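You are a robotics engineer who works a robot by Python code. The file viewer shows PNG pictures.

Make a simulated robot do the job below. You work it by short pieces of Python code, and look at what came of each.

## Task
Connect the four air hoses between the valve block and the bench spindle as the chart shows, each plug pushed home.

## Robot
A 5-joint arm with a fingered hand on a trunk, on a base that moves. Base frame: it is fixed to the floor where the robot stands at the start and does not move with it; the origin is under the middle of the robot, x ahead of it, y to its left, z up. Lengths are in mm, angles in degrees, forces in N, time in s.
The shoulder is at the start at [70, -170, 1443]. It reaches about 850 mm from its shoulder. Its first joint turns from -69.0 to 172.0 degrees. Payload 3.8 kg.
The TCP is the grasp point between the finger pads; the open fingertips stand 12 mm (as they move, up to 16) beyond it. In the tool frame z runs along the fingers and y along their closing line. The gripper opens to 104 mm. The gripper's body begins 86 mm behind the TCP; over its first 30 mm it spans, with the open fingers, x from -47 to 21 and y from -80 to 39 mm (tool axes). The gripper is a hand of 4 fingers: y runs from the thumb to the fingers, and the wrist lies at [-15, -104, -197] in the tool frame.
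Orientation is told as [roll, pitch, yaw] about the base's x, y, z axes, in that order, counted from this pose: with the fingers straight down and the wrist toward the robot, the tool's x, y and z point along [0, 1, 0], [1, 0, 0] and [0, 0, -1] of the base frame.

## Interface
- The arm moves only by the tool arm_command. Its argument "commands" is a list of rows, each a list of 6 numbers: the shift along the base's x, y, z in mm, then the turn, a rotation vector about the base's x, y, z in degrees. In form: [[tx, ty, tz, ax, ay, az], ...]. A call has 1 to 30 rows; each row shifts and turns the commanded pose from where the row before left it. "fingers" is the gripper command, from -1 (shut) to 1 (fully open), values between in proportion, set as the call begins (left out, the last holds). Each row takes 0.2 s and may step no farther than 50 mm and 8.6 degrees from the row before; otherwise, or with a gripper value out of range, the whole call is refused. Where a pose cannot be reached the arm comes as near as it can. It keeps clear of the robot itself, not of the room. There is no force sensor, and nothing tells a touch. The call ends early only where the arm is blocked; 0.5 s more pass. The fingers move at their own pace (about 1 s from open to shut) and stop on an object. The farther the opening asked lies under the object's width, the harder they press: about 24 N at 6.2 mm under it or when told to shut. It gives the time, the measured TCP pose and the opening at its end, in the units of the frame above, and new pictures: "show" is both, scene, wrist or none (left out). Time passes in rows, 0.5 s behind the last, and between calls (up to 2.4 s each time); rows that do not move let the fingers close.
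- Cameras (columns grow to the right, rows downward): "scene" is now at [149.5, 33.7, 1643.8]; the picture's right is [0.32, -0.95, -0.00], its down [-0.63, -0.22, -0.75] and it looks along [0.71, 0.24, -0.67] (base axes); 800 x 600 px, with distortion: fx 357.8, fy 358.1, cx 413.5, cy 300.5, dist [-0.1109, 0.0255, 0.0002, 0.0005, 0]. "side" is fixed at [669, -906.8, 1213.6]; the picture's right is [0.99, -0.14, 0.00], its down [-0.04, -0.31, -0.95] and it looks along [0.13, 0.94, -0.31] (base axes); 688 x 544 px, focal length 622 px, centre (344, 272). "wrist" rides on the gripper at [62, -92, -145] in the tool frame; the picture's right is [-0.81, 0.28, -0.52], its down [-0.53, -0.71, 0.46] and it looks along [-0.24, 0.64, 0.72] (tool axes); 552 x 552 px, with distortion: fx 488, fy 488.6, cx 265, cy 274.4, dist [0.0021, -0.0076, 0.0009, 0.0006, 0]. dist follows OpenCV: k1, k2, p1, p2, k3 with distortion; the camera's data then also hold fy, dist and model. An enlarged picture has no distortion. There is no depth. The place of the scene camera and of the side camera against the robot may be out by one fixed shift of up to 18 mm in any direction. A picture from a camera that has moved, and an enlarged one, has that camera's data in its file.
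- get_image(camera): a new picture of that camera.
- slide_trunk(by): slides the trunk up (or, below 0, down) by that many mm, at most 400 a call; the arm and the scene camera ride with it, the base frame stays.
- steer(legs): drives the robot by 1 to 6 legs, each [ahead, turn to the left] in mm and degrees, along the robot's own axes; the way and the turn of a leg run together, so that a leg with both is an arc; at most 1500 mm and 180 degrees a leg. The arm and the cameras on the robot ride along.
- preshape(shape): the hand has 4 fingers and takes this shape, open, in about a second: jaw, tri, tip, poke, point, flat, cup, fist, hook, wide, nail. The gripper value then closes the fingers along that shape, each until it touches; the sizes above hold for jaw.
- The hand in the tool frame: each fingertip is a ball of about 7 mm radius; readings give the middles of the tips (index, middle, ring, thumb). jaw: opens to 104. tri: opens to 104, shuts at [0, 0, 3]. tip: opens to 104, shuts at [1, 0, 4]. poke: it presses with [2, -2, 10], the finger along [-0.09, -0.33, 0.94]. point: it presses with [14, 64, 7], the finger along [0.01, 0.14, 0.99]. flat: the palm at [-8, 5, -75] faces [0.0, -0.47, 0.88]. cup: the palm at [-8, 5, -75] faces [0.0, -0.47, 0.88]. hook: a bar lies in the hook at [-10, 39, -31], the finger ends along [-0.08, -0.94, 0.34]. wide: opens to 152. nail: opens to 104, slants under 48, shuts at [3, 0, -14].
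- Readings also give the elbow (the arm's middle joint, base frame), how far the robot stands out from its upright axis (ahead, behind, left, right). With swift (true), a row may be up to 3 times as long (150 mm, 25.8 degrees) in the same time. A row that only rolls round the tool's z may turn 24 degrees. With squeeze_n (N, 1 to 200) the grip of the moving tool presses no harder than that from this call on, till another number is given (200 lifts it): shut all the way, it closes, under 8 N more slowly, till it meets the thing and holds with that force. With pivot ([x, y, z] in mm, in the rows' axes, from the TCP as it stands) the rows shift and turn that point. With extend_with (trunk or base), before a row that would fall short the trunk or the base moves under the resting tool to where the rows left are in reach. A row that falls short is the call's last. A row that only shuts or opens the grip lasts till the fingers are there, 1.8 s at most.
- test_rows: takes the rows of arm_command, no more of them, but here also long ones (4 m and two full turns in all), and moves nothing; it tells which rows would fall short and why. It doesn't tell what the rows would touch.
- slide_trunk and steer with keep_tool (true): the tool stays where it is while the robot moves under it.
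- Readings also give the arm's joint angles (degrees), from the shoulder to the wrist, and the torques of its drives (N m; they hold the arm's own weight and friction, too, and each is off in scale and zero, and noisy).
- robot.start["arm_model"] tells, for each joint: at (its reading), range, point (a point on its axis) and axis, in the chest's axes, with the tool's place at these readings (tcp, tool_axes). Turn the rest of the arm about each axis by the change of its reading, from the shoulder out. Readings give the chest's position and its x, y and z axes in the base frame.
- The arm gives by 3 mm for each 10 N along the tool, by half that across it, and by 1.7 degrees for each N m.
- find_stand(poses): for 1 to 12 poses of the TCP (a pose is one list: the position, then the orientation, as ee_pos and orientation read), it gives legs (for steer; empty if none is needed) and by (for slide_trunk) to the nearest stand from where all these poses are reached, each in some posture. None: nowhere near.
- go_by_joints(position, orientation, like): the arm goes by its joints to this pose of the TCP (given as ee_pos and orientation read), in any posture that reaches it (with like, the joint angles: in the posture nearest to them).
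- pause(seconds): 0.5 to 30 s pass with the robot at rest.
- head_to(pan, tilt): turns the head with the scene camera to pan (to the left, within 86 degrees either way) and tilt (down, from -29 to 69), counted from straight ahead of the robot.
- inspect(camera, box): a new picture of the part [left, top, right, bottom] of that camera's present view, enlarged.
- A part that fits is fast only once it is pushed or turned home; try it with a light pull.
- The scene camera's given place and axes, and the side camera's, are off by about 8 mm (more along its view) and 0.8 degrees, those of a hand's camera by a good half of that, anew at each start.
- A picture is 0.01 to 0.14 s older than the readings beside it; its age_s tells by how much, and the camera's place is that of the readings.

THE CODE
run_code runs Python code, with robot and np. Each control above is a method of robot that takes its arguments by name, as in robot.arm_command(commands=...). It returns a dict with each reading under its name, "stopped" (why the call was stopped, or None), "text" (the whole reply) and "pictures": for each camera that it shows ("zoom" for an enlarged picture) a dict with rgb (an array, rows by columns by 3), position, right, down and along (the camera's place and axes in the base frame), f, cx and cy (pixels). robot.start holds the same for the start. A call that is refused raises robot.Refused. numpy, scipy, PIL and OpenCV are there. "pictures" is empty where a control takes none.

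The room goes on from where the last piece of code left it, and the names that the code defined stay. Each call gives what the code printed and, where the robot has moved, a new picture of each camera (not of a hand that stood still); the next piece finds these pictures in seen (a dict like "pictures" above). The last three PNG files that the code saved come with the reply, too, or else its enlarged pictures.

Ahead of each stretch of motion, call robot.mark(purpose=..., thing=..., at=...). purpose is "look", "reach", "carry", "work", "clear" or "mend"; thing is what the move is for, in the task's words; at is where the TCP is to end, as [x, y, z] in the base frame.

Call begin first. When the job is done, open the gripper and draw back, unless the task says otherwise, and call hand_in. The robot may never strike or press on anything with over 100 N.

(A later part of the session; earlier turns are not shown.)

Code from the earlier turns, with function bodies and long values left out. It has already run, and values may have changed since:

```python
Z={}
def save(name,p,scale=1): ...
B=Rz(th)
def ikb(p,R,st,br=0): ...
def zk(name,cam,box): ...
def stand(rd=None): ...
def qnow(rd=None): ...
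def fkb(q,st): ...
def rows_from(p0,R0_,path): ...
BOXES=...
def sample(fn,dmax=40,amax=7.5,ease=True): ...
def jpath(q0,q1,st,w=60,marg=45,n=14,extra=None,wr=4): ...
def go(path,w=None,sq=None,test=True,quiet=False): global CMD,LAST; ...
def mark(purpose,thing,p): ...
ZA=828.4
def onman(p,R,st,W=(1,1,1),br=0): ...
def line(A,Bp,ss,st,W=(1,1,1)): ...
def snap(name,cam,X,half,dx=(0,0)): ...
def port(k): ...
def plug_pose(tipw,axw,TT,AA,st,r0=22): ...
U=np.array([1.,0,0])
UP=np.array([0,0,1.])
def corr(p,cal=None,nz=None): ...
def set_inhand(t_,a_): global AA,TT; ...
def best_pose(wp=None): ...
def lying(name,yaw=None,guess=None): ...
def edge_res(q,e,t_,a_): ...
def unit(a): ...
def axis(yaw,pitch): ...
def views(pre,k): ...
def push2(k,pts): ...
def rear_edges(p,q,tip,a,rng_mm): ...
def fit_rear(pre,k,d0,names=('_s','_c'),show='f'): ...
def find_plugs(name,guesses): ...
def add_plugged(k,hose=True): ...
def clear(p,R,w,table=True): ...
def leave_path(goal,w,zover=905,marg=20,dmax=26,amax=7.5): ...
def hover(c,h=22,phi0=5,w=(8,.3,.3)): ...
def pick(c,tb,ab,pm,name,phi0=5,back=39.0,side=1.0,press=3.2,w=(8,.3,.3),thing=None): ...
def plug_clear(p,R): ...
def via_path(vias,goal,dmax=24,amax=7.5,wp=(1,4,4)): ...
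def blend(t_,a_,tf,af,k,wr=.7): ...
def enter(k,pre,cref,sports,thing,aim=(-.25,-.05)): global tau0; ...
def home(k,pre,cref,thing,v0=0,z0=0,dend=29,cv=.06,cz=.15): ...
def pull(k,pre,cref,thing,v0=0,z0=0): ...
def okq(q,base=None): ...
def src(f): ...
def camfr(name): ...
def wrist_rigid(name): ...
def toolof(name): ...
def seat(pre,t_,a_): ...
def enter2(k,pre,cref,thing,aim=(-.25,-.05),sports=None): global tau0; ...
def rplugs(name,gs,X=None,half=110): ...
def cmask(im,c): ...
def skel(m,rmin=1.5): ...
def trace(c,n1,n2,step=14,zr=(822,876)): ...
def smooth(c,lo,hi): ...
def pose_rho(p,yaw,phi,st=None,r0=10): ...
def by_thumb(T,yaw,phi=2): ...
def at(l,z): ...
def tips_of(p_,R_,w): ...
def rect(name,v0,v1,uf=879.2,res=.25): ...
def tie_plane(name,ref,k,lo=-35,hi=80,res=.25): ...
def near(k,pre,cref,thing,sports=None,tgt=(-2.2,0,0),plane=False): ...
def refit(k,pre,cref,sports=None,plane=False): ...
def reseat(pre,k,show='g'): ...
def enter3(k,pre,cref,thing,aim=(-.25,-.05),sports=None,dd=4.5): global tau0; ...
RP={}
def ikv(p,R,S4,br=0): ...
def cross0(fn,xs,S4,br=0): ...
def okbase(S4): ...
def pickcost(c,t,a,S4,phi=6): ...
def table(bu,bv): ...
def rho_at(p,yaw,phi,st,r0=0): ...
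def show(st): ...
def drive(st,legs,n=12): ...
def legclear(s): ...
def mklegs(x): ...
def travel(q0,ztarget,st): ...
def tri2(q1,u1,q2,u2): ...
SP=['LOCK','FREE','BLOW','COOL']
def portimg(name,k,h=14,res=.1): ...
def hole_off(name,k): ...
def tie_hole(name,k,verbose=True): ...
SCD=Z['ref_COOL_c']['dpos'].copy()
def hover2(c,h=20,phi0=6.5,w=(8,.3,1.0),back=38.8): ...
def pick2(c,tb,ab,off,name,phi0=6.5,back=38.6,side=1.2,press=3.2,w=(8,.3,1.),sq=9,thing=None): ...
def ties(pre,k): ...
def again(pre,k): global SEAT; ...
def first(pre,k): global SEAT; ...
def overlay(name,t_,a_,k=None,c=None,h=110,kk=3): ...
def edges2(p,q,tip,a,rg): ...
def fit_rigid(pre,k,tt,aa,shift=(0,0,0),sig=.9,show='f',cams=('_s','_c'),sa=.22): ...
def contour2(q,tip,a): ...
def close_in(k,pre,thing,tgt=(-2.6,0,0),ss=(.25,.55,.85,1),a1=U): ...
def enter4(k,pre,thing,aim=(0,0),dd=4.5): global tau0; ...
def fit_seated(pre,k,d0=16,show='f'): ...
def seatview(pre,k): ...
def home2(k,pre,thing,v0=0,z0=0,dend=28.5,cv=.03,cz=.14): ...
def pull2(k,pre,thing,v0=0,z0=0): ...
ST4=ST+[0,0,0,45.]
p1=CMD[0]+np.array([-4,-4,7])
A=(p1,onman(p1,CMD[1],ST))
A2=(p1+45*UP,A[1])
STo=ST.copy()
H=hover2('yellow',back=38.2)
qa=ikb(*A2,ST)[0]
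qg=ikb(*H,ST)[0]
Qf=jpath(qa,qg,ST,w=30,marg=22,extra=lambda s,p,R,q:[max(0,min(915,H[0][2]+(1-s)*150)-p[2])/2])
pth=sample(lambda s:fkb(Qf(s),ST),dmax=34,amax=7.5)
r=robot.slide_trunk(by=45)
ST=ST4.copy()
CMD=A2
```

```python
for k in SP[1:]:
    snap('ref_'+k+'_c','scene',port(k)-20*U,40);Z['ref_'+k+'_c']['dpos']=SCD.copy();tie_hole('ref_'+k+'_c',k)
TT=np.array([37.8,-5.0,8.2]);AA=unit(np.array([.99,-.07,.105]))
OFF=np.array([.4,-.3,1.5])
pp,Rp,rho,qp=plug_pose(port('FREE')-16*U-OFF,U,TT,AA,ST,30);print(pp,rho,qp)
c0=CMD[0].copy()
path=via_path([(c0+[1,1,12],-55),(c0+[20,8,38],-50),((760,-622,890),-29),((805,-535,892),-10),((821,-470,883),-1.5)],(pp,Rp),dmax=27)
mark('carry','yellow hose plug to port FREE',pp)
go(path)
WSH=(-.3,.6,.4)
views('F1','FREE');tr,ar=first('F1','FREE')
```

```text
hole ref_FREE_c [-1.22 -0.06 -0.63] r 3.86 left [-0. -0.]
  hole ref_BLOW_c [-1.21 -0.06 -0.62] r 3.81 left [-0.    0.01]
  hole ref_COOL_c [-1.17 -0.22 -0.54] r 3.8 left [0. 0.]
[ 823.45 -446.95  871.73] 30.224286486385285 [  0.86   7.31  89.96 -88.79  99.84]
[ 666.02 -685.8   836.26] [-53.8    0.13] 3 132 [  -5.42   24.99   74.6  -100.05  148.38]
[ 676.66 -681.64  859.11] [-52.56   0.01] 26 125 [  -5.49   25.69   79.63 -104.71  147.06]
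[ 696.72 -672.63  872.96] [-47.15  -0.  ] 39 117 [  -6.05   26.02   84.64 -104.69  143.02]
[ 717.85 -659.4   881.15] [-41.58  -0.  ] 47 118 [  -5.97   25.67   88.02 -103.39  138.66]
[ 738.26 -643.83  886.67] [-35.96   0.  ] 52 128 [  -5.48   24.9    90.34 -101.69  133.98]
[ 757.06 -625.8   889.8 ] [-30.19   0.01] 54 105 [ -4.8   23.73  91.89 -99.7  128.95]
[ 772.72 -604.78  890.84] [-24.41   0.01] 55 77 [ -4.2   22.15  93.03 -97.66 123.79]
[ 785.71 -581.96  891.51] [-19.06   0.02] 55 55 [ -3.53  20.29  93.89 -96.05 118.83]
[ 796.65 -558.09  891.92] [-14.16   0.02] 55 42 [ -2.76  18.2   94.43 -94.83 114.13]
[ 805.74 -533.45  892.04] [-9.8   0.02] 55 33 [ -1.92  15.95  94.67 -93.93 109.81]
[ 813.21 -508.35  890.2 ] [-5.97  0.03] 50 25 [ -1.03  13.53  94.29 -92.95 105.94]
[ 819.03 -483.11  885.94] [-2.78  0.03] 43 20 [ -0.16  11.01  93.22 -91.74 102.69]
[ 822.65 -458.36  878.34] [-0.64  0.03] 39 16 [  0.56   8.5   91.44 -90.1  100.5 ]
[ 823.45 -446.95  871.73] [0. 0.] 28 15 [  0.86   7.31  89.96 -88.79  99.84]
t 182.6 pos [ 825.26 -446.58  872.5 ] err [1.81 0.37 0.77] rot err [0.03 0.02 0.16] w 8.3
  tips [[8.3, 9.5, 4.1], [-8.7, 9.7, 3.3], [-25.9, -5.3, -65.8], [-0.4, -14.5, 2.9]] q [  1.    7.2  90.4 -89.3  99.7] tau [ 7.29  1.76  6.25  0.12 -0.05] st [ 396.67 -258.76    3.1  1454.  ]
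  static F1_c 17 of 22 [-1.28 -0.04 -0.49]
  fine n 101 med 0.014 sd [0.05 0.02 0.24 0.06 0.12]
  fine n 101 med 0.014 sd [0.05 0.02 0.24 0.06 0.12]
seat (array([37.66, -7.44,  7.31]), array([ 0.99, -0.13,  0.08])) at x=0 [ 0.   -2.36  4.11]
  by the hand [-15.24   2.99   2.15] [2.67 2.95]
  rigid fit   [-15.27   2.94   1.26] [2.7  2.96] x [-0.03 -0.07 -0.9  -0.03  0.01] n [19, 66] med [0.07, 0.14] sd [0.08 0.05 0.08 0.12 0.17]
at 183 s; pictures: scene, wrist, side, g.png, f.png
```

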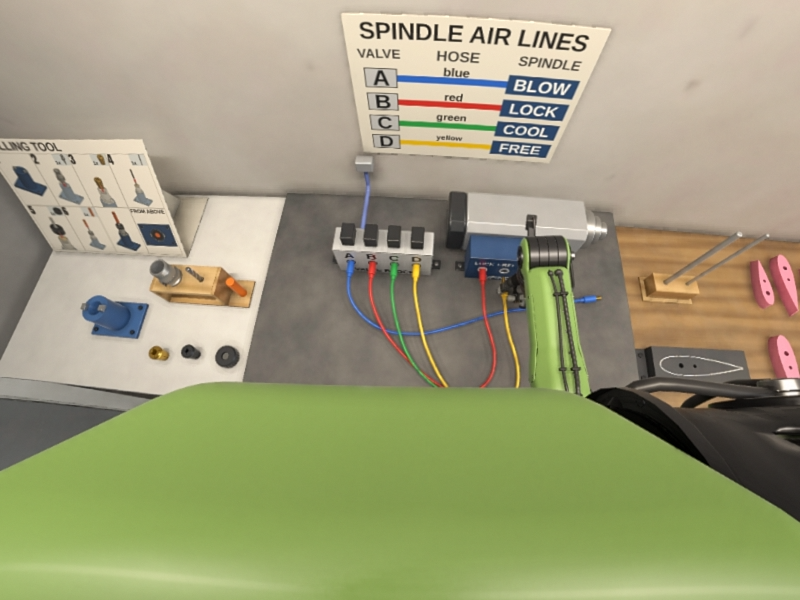

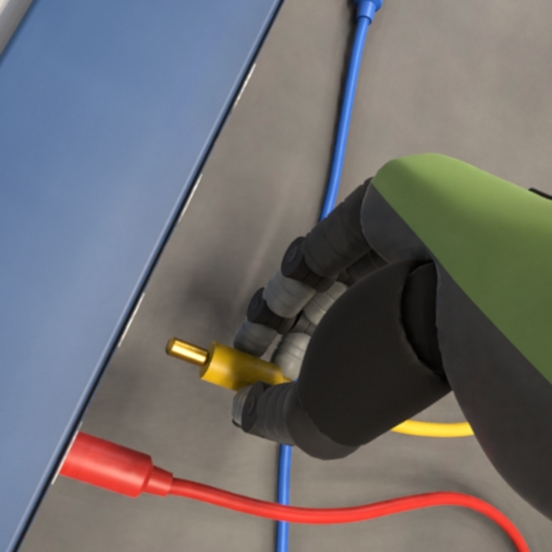

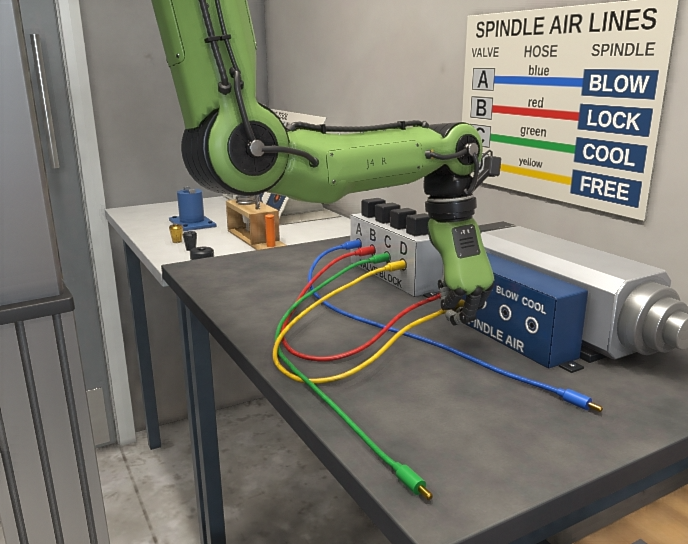

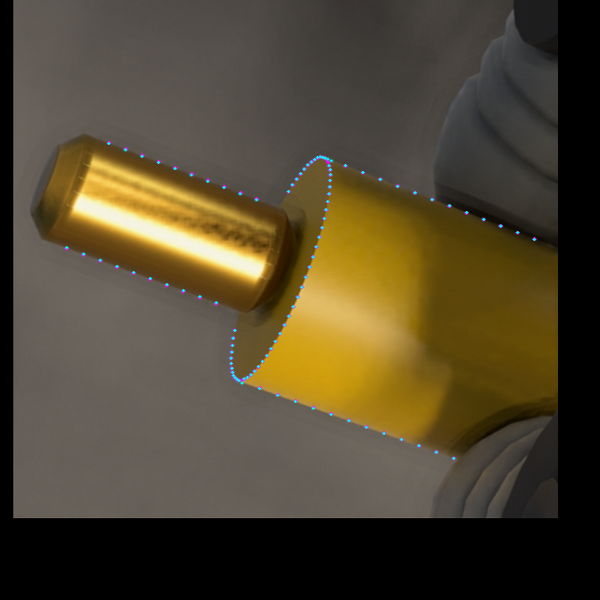

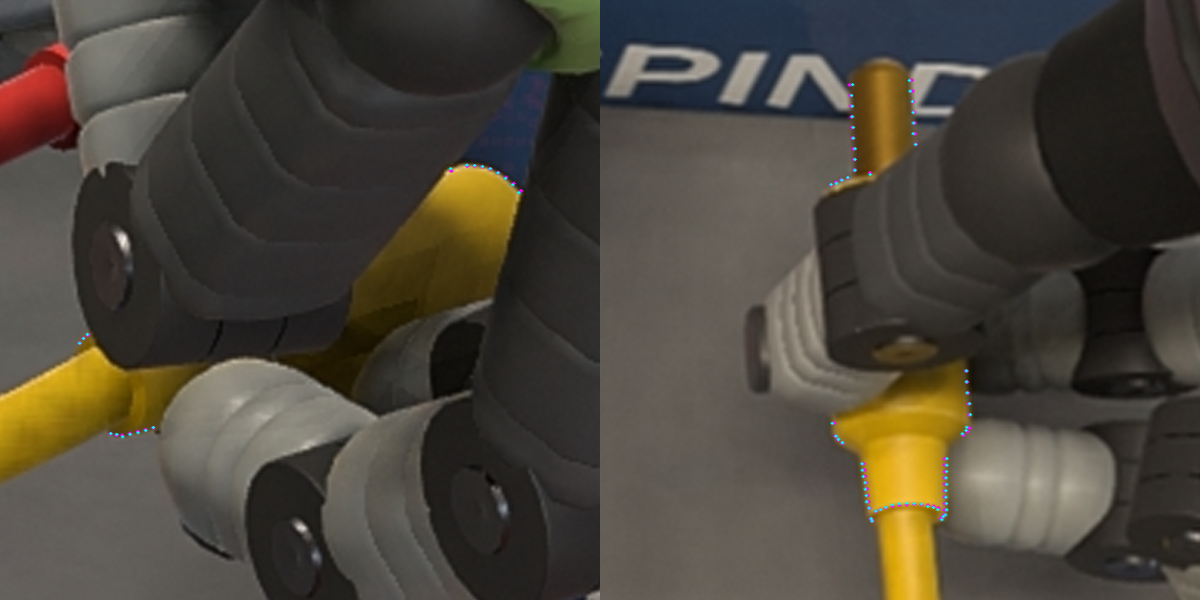

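```python
WSH=(-.3,.6,0)
tr,ar=close_in('FREE','F2','yellow hose plug to port FREE',tgt=(-2.4,-.3,0))
```

```text
in hand [38.78 -8.74  7.24] [ 0.99 -0.14  0.08]
rho 30.3 q [  4.97   7.16  85.56 -91.74 101.63]
clear [30, 30, 28, 26]
t 184.0 pos [ 837.88 -446.72  874.4 ] err [1.8  1.6  1.87] rot err [ 0.07  0.18 -0.05] w 8.3
  tips [[8.3, 9.5, 4.1], [-9.6, 9.1, 2.4], [-25.9, -5.3, -65.8], [-0.4, -14.5, 2.9]] q [  5.3   7.1  86.  -92.6 101.6] tau [ 8.61  2.46  5.8  -0.03 -0.01] st [ 396.76 -258.8     3.1  1454.  ]
  static F2_c 11 of 18 [-1.35  0.03 -0.52]
  reseat n 95 x [ 0.03  0.08 -0.03  0.07  0.81] med 0.016
seat (array([37.71, -7.73,  6.85]), array([ 0.99, -0.14,  0.07]))
  by the hand [-2.74  0.47  1.28] [-0.2   0.47]
  rigid fit   [-2.19 -0.39  0.8 ] [-0.24  0.66] x [ 0.55 -0.83 -0.61  0.04  0.19] n [22, 58] med [0.13, 0.1] sd [0.09 0.05 0.08 0.13 0.16]
at 184 s; pictures: scene, wrist, side, g.png, f.png
```

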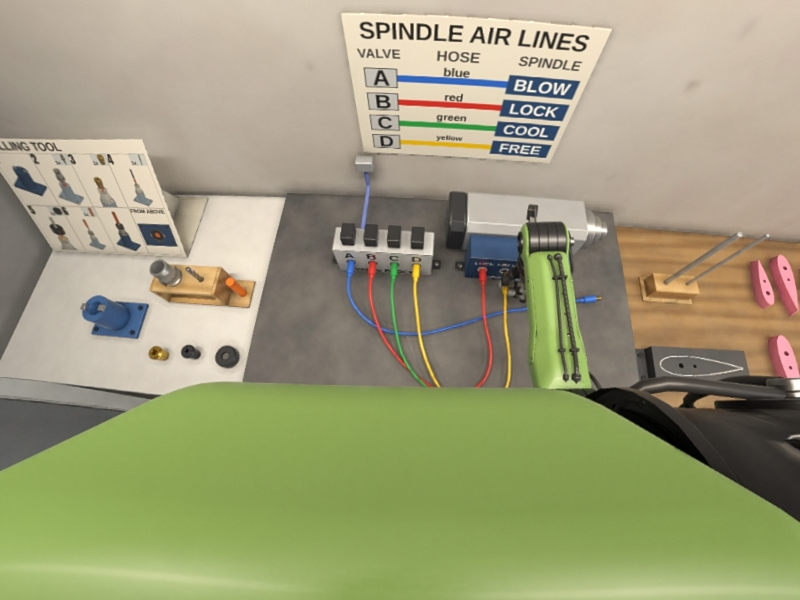

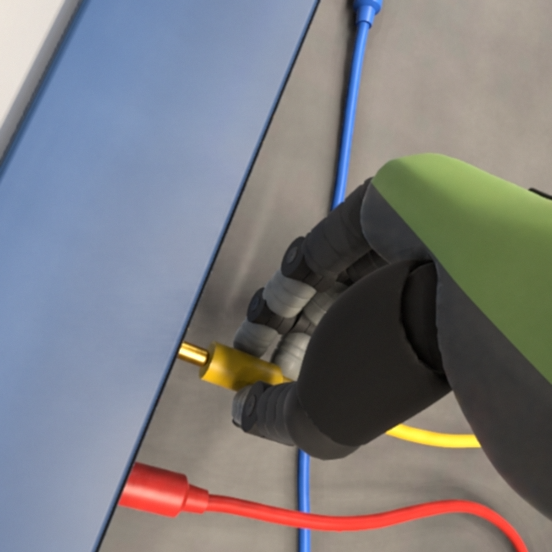

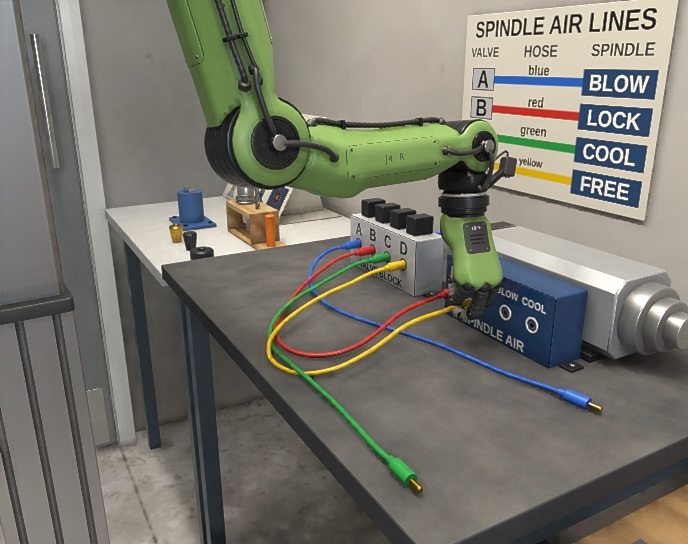

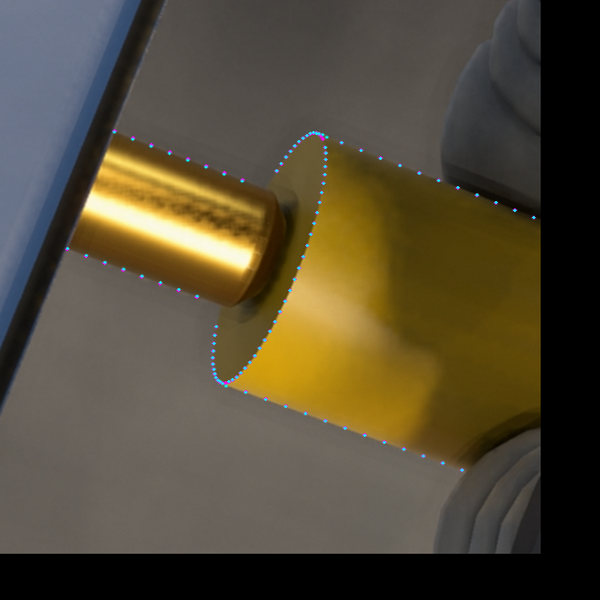

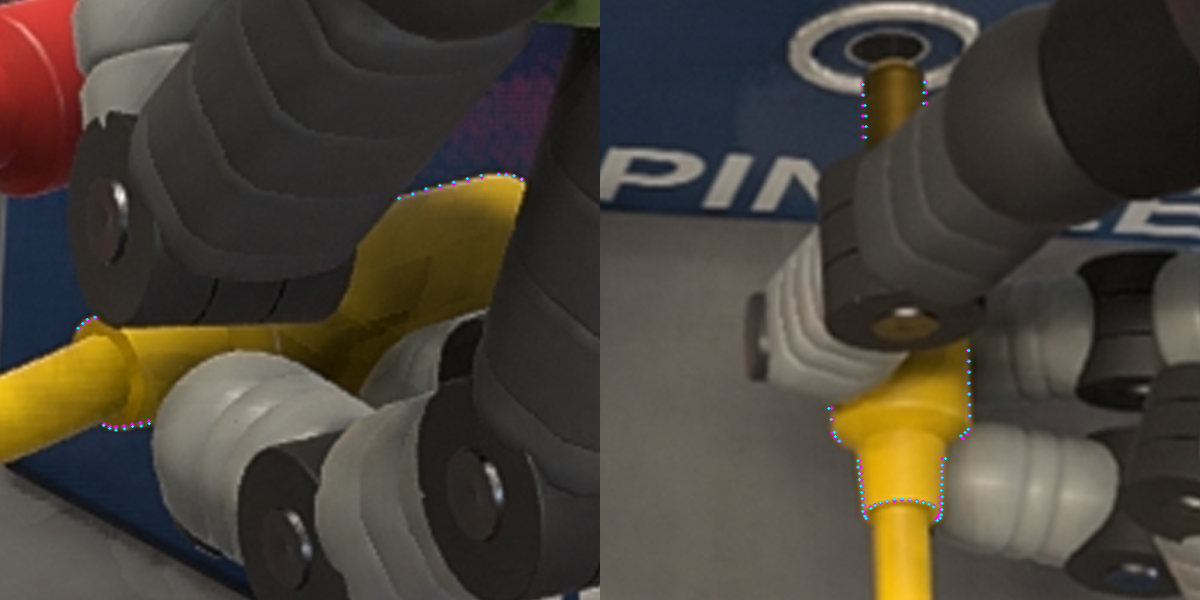

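```python
t4,a4=enter4('FREE','F3','yellow hose plug into port FREE',aim=(.1,0))
```

```text
in hand [39.   -9.1   6.52] [ 0.99 -0.14  0.07]
rho 30.3 q [  6.61   7.07  83.52 -91.95 101.12]
t 185.4 pos [ 845.99 -447.98  873.6 ] err [3.18 0.03 1.42] rot err [0.05 0.04 0.31] w 8.5
  tips [[8.0, 8.4, 4.0], [-9.6, 9.1, 2.4], [-25.9, -5.3, -65.8], [-0.9, -15.2, 2.4]] q [  6.8   7.1  83.9 -92.5 100.8] tau [ 9.77  2.07  5.73  0.13 -0.03] st [ 396.45 -258.78    3.1  1454.  ]
force [ 2.28  0.63 -1.19]
  static F3_c 11 of 15 [-1.32  0.01 -0.51]
  reseat n 80 x [-0.03  0.07  0.05 -0.83  0.74] med 0.014
seat (array([37.59, -8.57,  6.68]), array([ 0.99, -0.16,  0.07]))
  by the hand [5.03 0.01 0.78] [1.14 0.77]
  rigid fit   [ 3.61 -0.07 -0.02] [1.1  0.78] x [-1.41 -0.05 -0.8   0.04  0.01] n [24, 55] med [0.16, 0.08] sd [0.09 0.05 0.08 0.13 0.16]
at 185 s; pictures: scene, wrist, side, g.png, f.png
```

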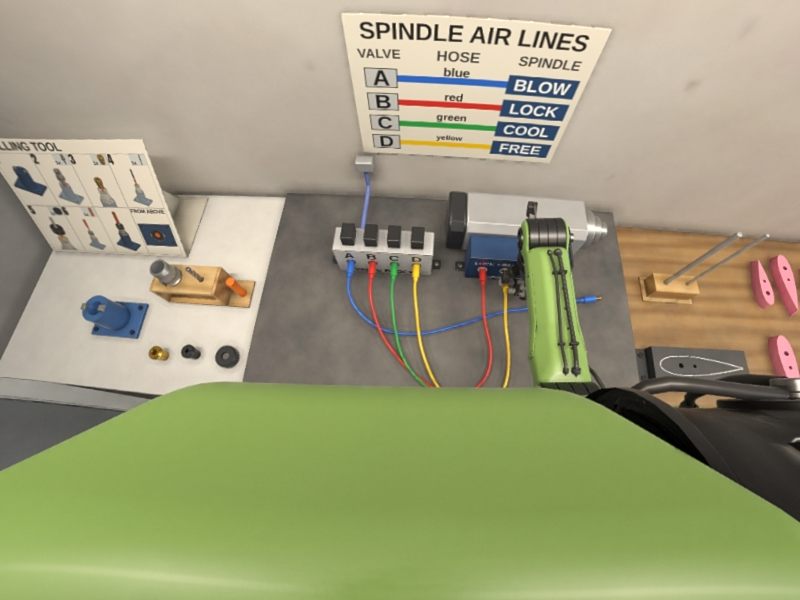

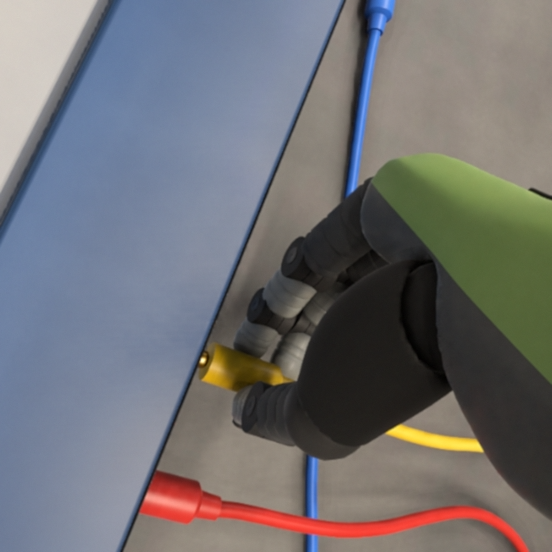

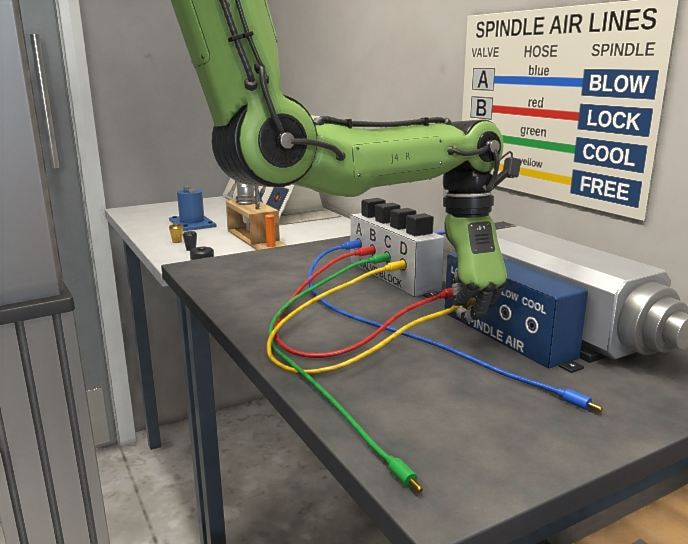

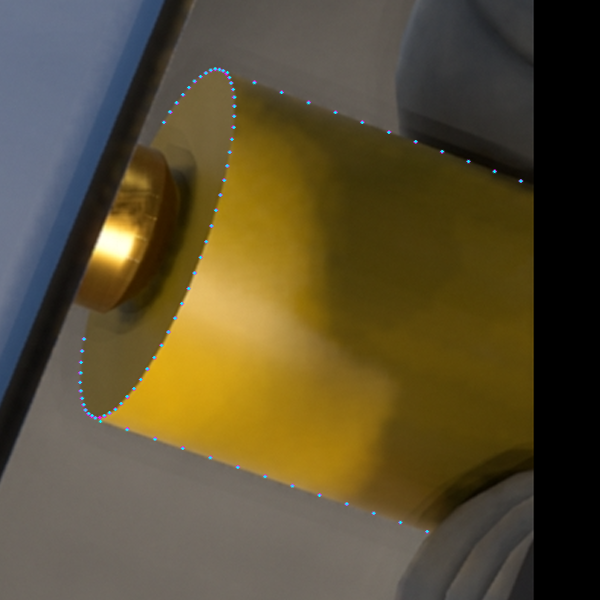

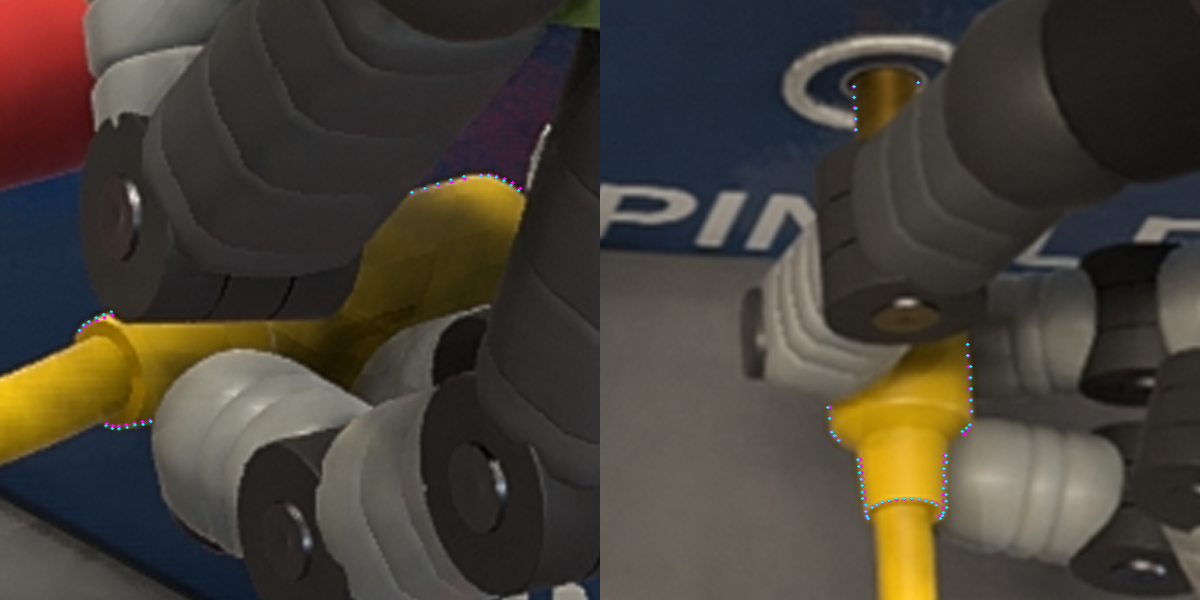

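```python
set_inhand(t4,a4)
TT=TT+CMD[1].T@np.array([.3,0,0])
home2('FREE','F4','yellow hose plug into port FREE',cv=-.01,cz=.15,dend=29.5)
```

```text
in hand [38.15 -8.82  6.38] [ 0.98 -0.16  0.07]
rho 30.7 q [ 11.65   6.85  77.74 -92.06 101.55]
rho 30.6 q [  9.26   6.87  80.31 -92.27 101.83]
t 187.3 pos [ 858.95 -448.89  874.4 ] err [-9.38 -1.52 -1.25] rot err [-0.06  1.17 -0.3 ] w 6.8
  tips [[8.8, 8.8, 3.7], [-6.9, 10.7, 3.6], [-25.9, -5.3, -65.8], [-3.0, -12.8, 2.5]] q [ 11.1   6.8  78.4 -93.6 101.7] tau [21.42  1.99 10.96  4.31  0.47] st [ 392.31 -259.19    3.1  1452.8 ]
force [21.02  1.62  0.71]
  static F4_c 11 of 21 [-1.41  0.18 -0.54]
F4 depth, yaw, pitch [16.87  2.32  0.57] n [25, 46]
at 187 s; pictures: scene, wrist, side, f.png
```

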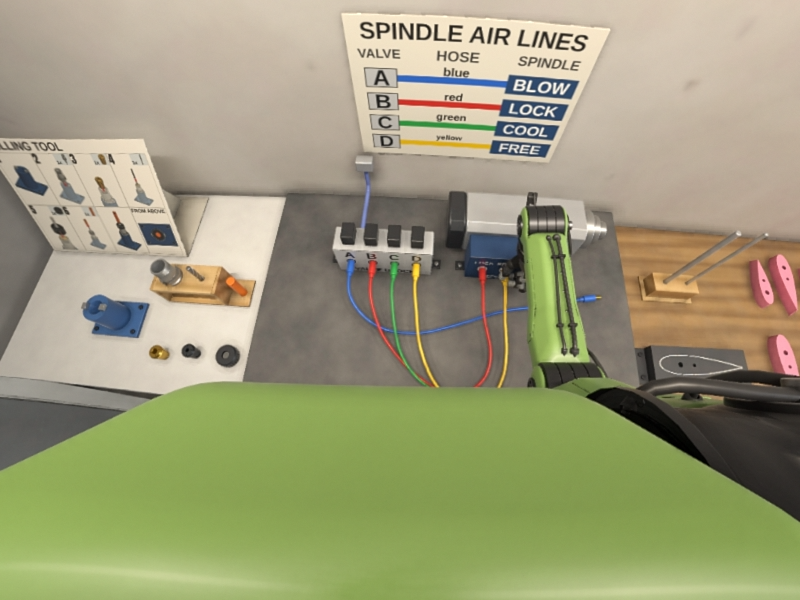

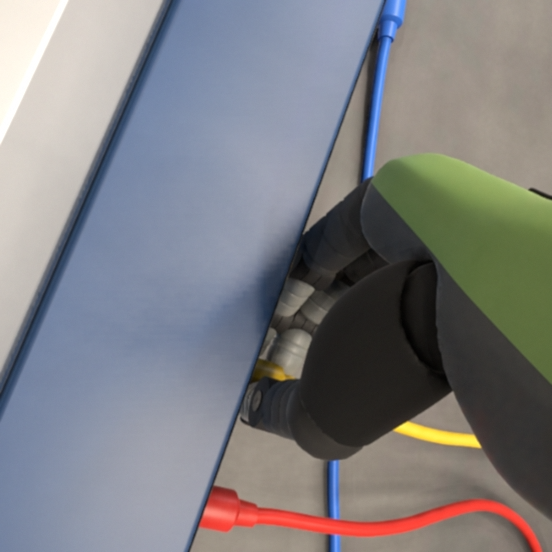

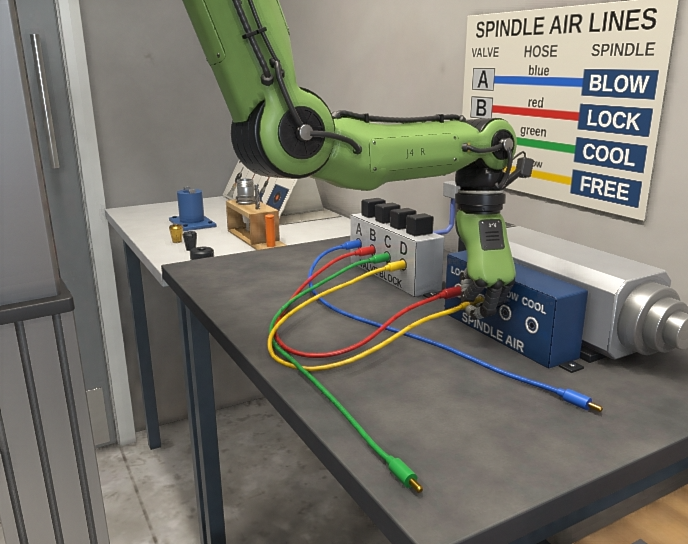

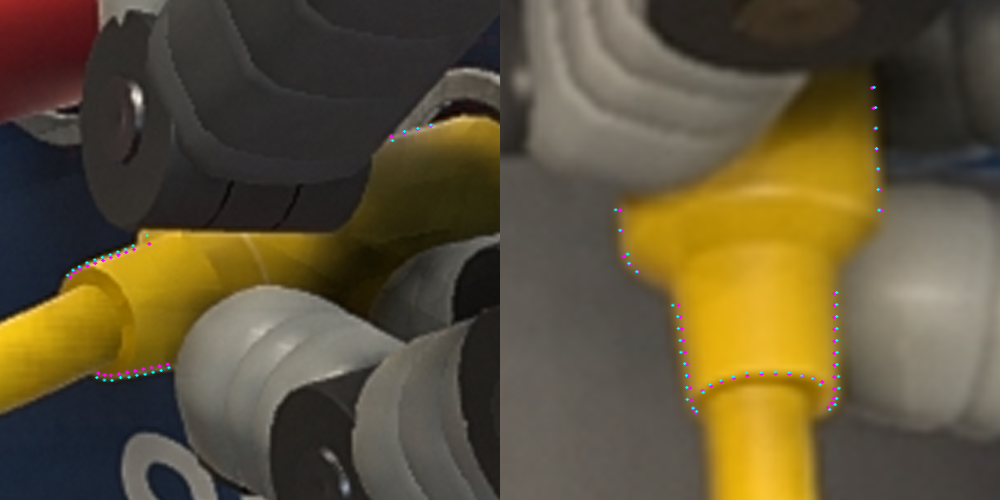

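```python
pull2('FREE','F5','yellow hose plug in port FREE')
add_plugged('FREE')
for k in 'ABCD':
    pre='fin'+k;snap(pre+'_s','side',port(k)-20*U,40);snap(pre+'_c','scene',port(k)-20*U,40);Z[pre+'_s']['dpos']=B@np.array([-.05,.04,.02]);Z[pre+'_c']['dpos']=Z['F5_c']['dpos'].copy();fit_seated(pre,k,16.4,show='g')
RP.update(rplugs('rp_b',{'blue':(RP['blue'][0][:2],-79)},half=50))
for z in(1360,1375,1390,1405): show(np.r_[ST[:3],z])
```

```text
rho 30.5 q [  8.72   6.9   80.96 -92.39 101.89]
t 188.6 pos [ 857.52 -448.43  875.7 ] err [ 5.69 -1.11  3.17] rot err [-0.01 -0.23 -0.19] w 6.1
  tips [[9.3, 9.2, 3.7], [-8.4, 10.5, 3.6], [-25.9, -5.3, -65.8], [-0.5, -13.8, 3.3]] q [  9.1   6.9  81.3 -92.9 102.1] tau [ 6.83  1.46  4.93 -1.11 -0.18] st [ 396.65 -259.08    3.13 1453.8 ]
force [-4.07  1.46  0.94]
  static F5_c 13 of 20 [-1.47  0.1  -0.56]
F5 depth, yaw, pitch [16.57 -0.03  1.21] n [25, 46]
finA depth, yaw, pitch [16.47  0.64  1.3 ] n [80, 80]
finB depth, yaw, pitch [16.64  0.55  0.84] n [80, 80]
finC depth, yaw, pitch [16.54 -0.05  1.36] n [81, 80]
finD depth, yaw, pitch [16.51  0.1   1.5 ] n [80, 80]
blue [ 847.12 -686.62  828.4 ] [-79.18   0.01] {'n': [65], 'med': 0.11, 'pin': 0.12, 'body': -0.1, 'rim': -0.07, 'tip': 0.09}
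stand [ 395.49 -257.65    3.11 1360.  ]
  red    rho [-7.1 -3.2  0.1] [  20.   24.   61. -118.  153.] | LOCK 34.2 [   2.    3.  108. -107.   95.] 34.2 [  10.    3.   99. -106.   95.]
  yellow rho [-13.9  -9.8  -6.5] [  -5.   29.   89. -123.  147.] | FREE 28.5 [   2.    9.  108. -107.   95.] 29.0 [   9.    8.   99. -106.   94.]
  blue   rho [-2.9  1.   4.5] [  29.   21.   50. -113.  158.] | BLOW 22.8 [   2.   14.  107. -106.   95.] 23.8 [   9.   13.   98. -105.   93.]
  green  rho [-36.6 -28.8 -21.7] [  -3.   26.   76. -136.  157.] | COOL 17.3 [   1.   20.  106. -104.   95.] 18.7 [   9.   19.   97. -103.   93.]
stand [ 395.49 -257.65    3.11 1375.  ]
  red    rho [-6.3 -2.4  0.8] [  20.   24.   58. -114.  153.] | LOCK 34.3 [   2.    3.  106. -104.   95.] 34.3 [   9.    3.   97. -103.   95.]
  yellow rho [-12.9  -8.7  -5.4] [  -5.   28.   87. -119.  148.] | FREE 28.7 [   2.    9.  106. -104.   95.] 29.2 [   9.    8.   97. -103.   94.]
  blue   rho [-1.8  1.7  5.2] [  30.   21.   46. -109.  159.] | BLOW 23.2 [   1.   14.  105. -104.   95.] 24.1 [   9.   13.   96. -102.   93.]
  green  rho [-35.4 -27.7 -20.5] [  -2.   25.   73. -133.  158.] | COOL 17.8 [   1.   19.  103. -102.   95.] 19.1 [   8.   18.   94. -100.   93.]
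stand [ 395.49 -257.65    3.11 1390.  ]
  red    rho [-5.3 -1.6  1.6] [  21.   23.   55. -111.  154.] | LOCK 34.4 [   1.    3.  103. -101.   95.] 34.4 [   9.    3.   94. -100.   95.]
  yellow rho [-11.9  -7.7  -4.3] [  -5.   27.   84. -116.  148.] | FREE 28.9 [   1.    8.  103. -101.   95.] 29.3 [   9.    8.   94. -100.   94.]
  blue   rho [-0.4  2.6  5.9] [  30.   20.   43. -105.  159.] | BLOW 23.5 [   1.   14.  102. -101.   95.] 24.4 [  8.  13.  93. -99.  94.]
  green  rho [-34.1 -26.5 -19.3] [  -2.   24.   70. -129.  159.] | COOL 18.3 [  0.  19. 101. -99.  95.] 19.5 [  8.  18.  92. -97.  93.]
stand [ 395.49 -257.65    3.11 1405.  ]
  red    rho [-4.2 -0.7  2.4] [  21.   23.   51. -107.  154.] | LOCK 34.5 [  1.   3. 100. -98.  95.] 34.4 [  9.   3.  91. -97.  95.]
  yellow rho [-10.8  -6.6  -3.2] [  -5.   27.   81. -113.  149.] | FREE 29.1 [  1.   8. 100. -98.  95.] 29.5 [  8.   8.  91. -97.  94.]
  blue   rho [nan 3.6 6.7] [  31.   20.   39. -101.  159.] | BLOW 23.8 [  0.  13. 100. -98.  95.] 24.7 [  8.  13.  91. -96.  94.]
  green  rho [-32.8 -25.2 -18. ] [  -1.   24.   67. -126.  159.] | COOL 18.7 [  0.  18.  98. -96.  95.] 20.0 [  8.  17.  89. -94.  93.]
at 189 s; pictures: scene, wrist, side, g.png, f.png
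```

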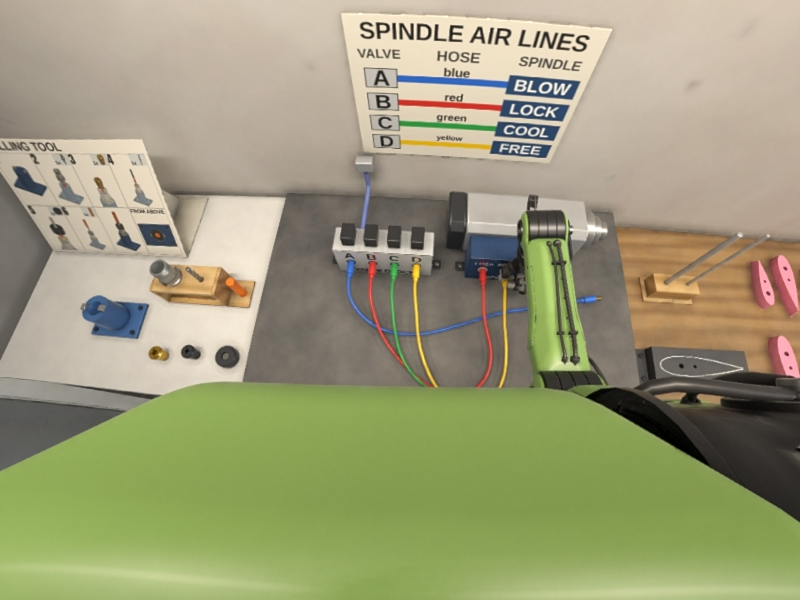

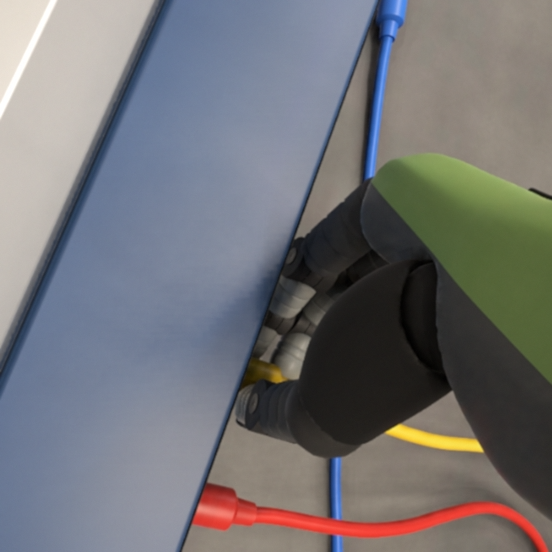

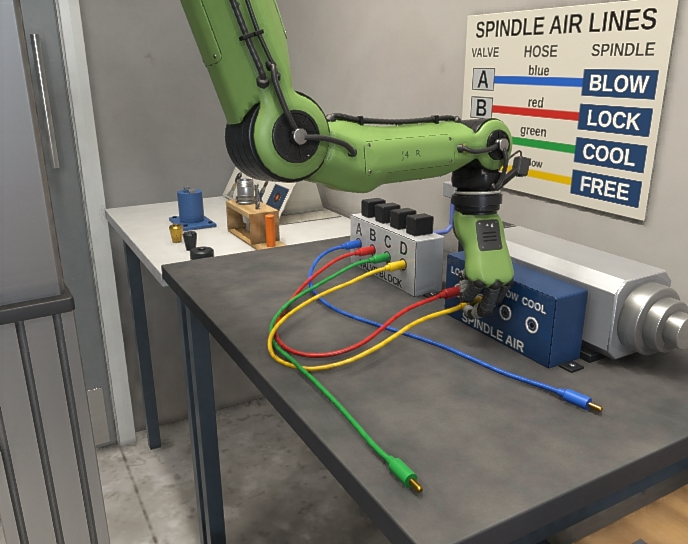

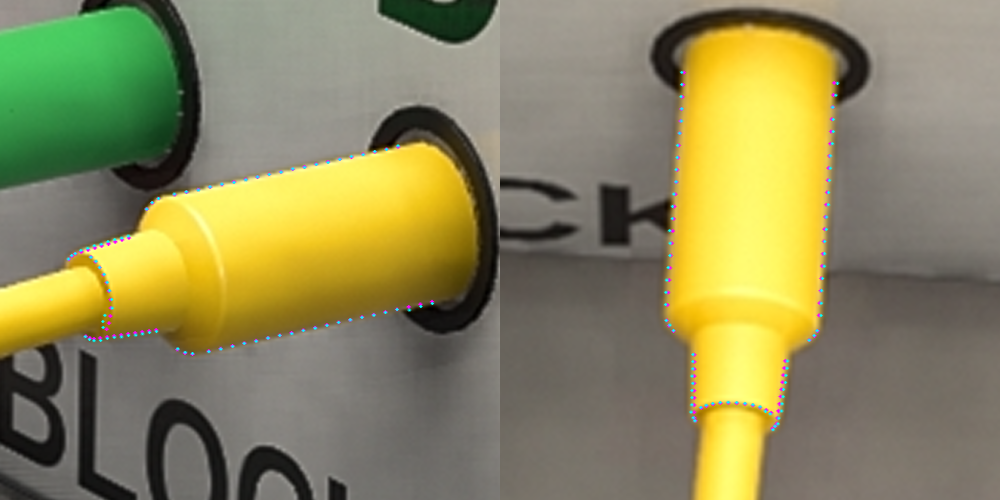

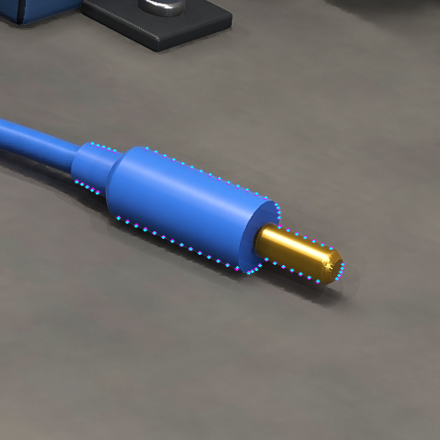

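```python
zk('sp_c','scene',[540,170,650,252]);zk('sp_s','side',[540,230,688,390])
save('d',np.hstack([Z['sp_c']['rgb'][:544],Z['sp_s']['rgb'][:544]]));print(Z['sp_c']['rgb'].shape,Z['sp_s']['rgb'].shape)
```

```text
(602, 800, 3) (544, 688, 3)
at 189 s; pictures: d.png
```

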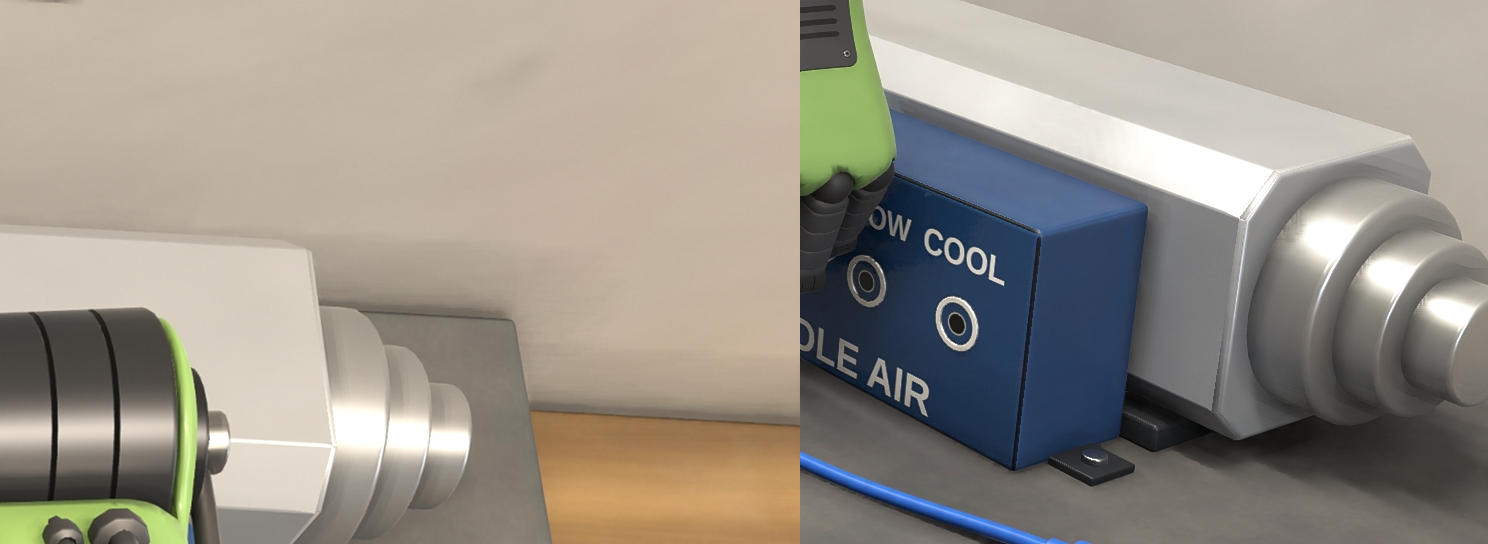

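```python
qc,qs=corr(Z['sp_c']),corr(Z['sp_s'])
for nm,a,b in[('top front',(333,446),(477,171)),('top back',(308,249),(610,137)),('front upper',(316,513),(441,218))]: print(nm,*tri2(qc,a,qs,b))
print('nose tip',*tri2(qc,(466,445),qs,(668,350)))
BOXES[3]=((936,-640,820),(1065,-285,925));BOXES.append(((950,-640,820),(1050,-285,942)));BOXES.append(((950,-672,830),(1050,-640,932)));BOXES.append(((965,-720,840),(1035,-672,917)))
DZ=-80.;STo=ST.copy();ST5=ST+[0,0,0,DZ];ST=ST5
RP['blue']=(RP['blue'][0]+[1.2,-.3,0],RP['blue'][1]);OFFP=np.array([1.0,-.8,1.8])
H=hover2('blue',h=17,back=38.2,w=(6,.3,1.2))
print([round(clear(H[0]+OFFP+h*UP,H[1],30)) for h in(80,60,40,20,0)])
ST=STo
goal=(H[0]-DZ*UP,H[1]);pth=leave_path(goal,30)
print([np.round(ikb(*a,ST)[0]).astype(int).tolist() for a in pth])
print(robot.test_rows(commands=rows_from(*CMD,pth))['text'])
```

```text
top front [ 957.17 -615.6   941.85] 0.8367586316461224
top back [1034.47 -615.31  942.1 ] 1.513450709021795
front upper [ 941.01 -615.35  926.46] 0.8794614844671101
nose tip [ 987.61 -683.73  893.42] 11.383239634988998
blue [ 839.89 -649.2   850.13] [-2.24  6.49  0.18] [  30.84   21.1    47.59 -113.44  160.1 ] clear 31
  grasp [ 839.89 -649.2   833.17] [-3.84  6.48  0.33] [  32.97   20.57   40.5  -108.68  161.58] clear 18
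[61, 55, 49, 37, 17]
16 clear [4, 5, 8, 12, 19, 21, 22, 23, 23, 22, 20, 21, 31, 43, 55, 60] z [873, 875, 885, 897, 898, 900, 901, 900, 899, 897, 896, 897, 901, 909, 921, 928]
[[9, 7, 81, -92, 102], [9, 7, 82, -93, 102], [8, 7, 84, -95, 102], [7, 7, 88, -98, 102], [8, 8, 87, -100, 104], [10, 10, 85, -103, 110], [11, 11, 83, -105, 115], [11, 13, 82, -107, 121], [11, 15, 80, -107, 127], [12, 16, 78, -107, 134], [13, 17, 74, -107, 139], [16, 19, 70, -107, 145], [19, 20, 64, -108, 150], [23, 20, 58, -110, 154], [28, 21, 51, -112, 158], [31, 21, 48, -113, 160]]
every row is in reach
fingertips at the last pose, as now bent (base frame): [[1017.0, -308.0, 926.0], [1007.0, -293.0, 924.0], [1006.0, -265.0, 992.0], [1032.0, -288.0, 926.0]]
at 189 s; pictures: scene, wrist, side
```

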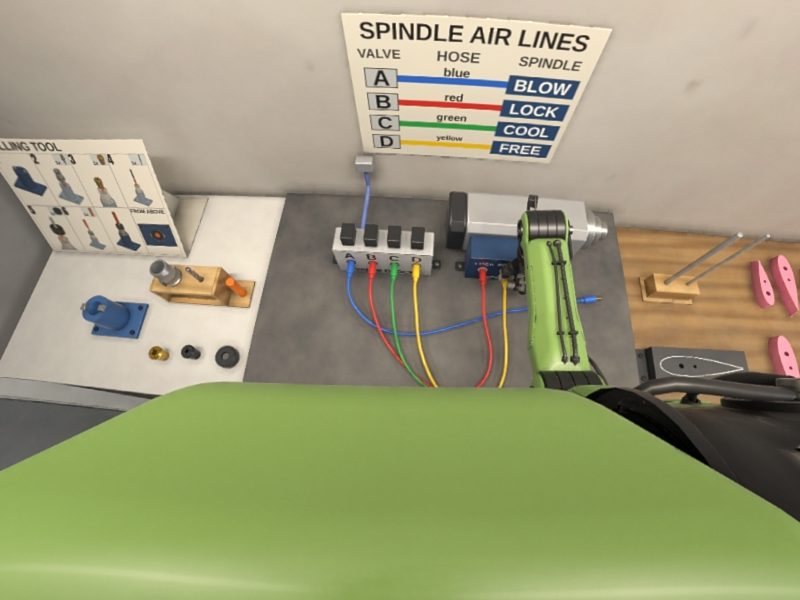

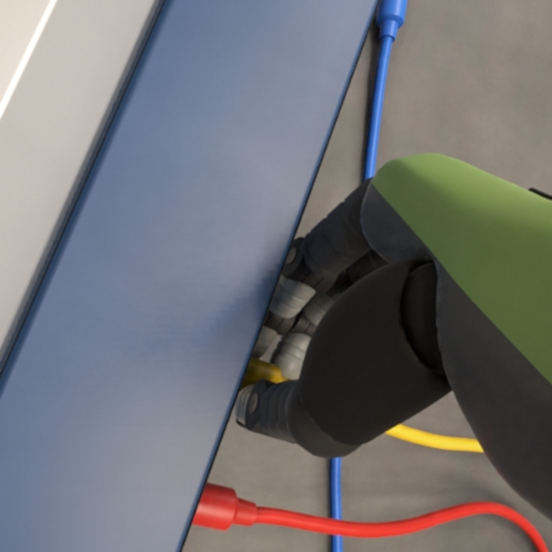

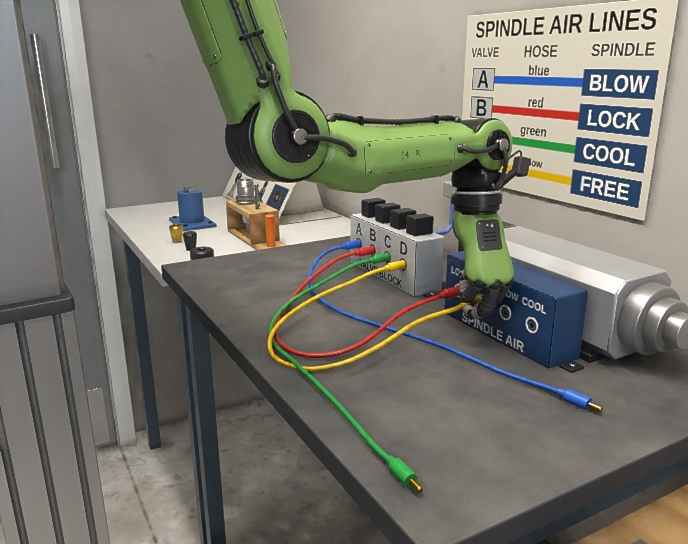

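```python
mark('reach','blue hose plug at the spindle side',H[0]-17*UP)
go(pth,w=29,quiet=True)
r=robot.slide_trunk(by=DZ);LAST=r;ST=ST5.copy();CMD=H;print(r['stopped'],stand(),best_pose()[0]-CMD[0],qnow())
snap('B1','wrist',RP['blue'][0]-22*RP['blue'][1],42)
tb2,ab,pm,Rm_=lying('B1',guess=RP['blue']);print(RP['blue'][0])
```

```text
None [ 396.56 -259.04    3.1  1377.9 ] [ 1.72 -0.99  1.32] [  30.9   20.9   47.1 -112.9  160.2]
plug [ 848.33 -687.26  828.4 ] [-78.67   0.  ] {'n': [59], 'med': 0.13, 'pin': 0.11, 'body': -0.1, 'rim': -0.11, 'tip': 0.25}
hand [ 840.61 -649.39  849.66] off [ 1.72 -0.99  1.32] | in hand: skew -2.7 at x=0 [ 0.   -0.13 21.39] s 36.2
[ 848.32 -686.92  828.4 ]
at 195 s; pictures: scene, wrist, side, f.png
```

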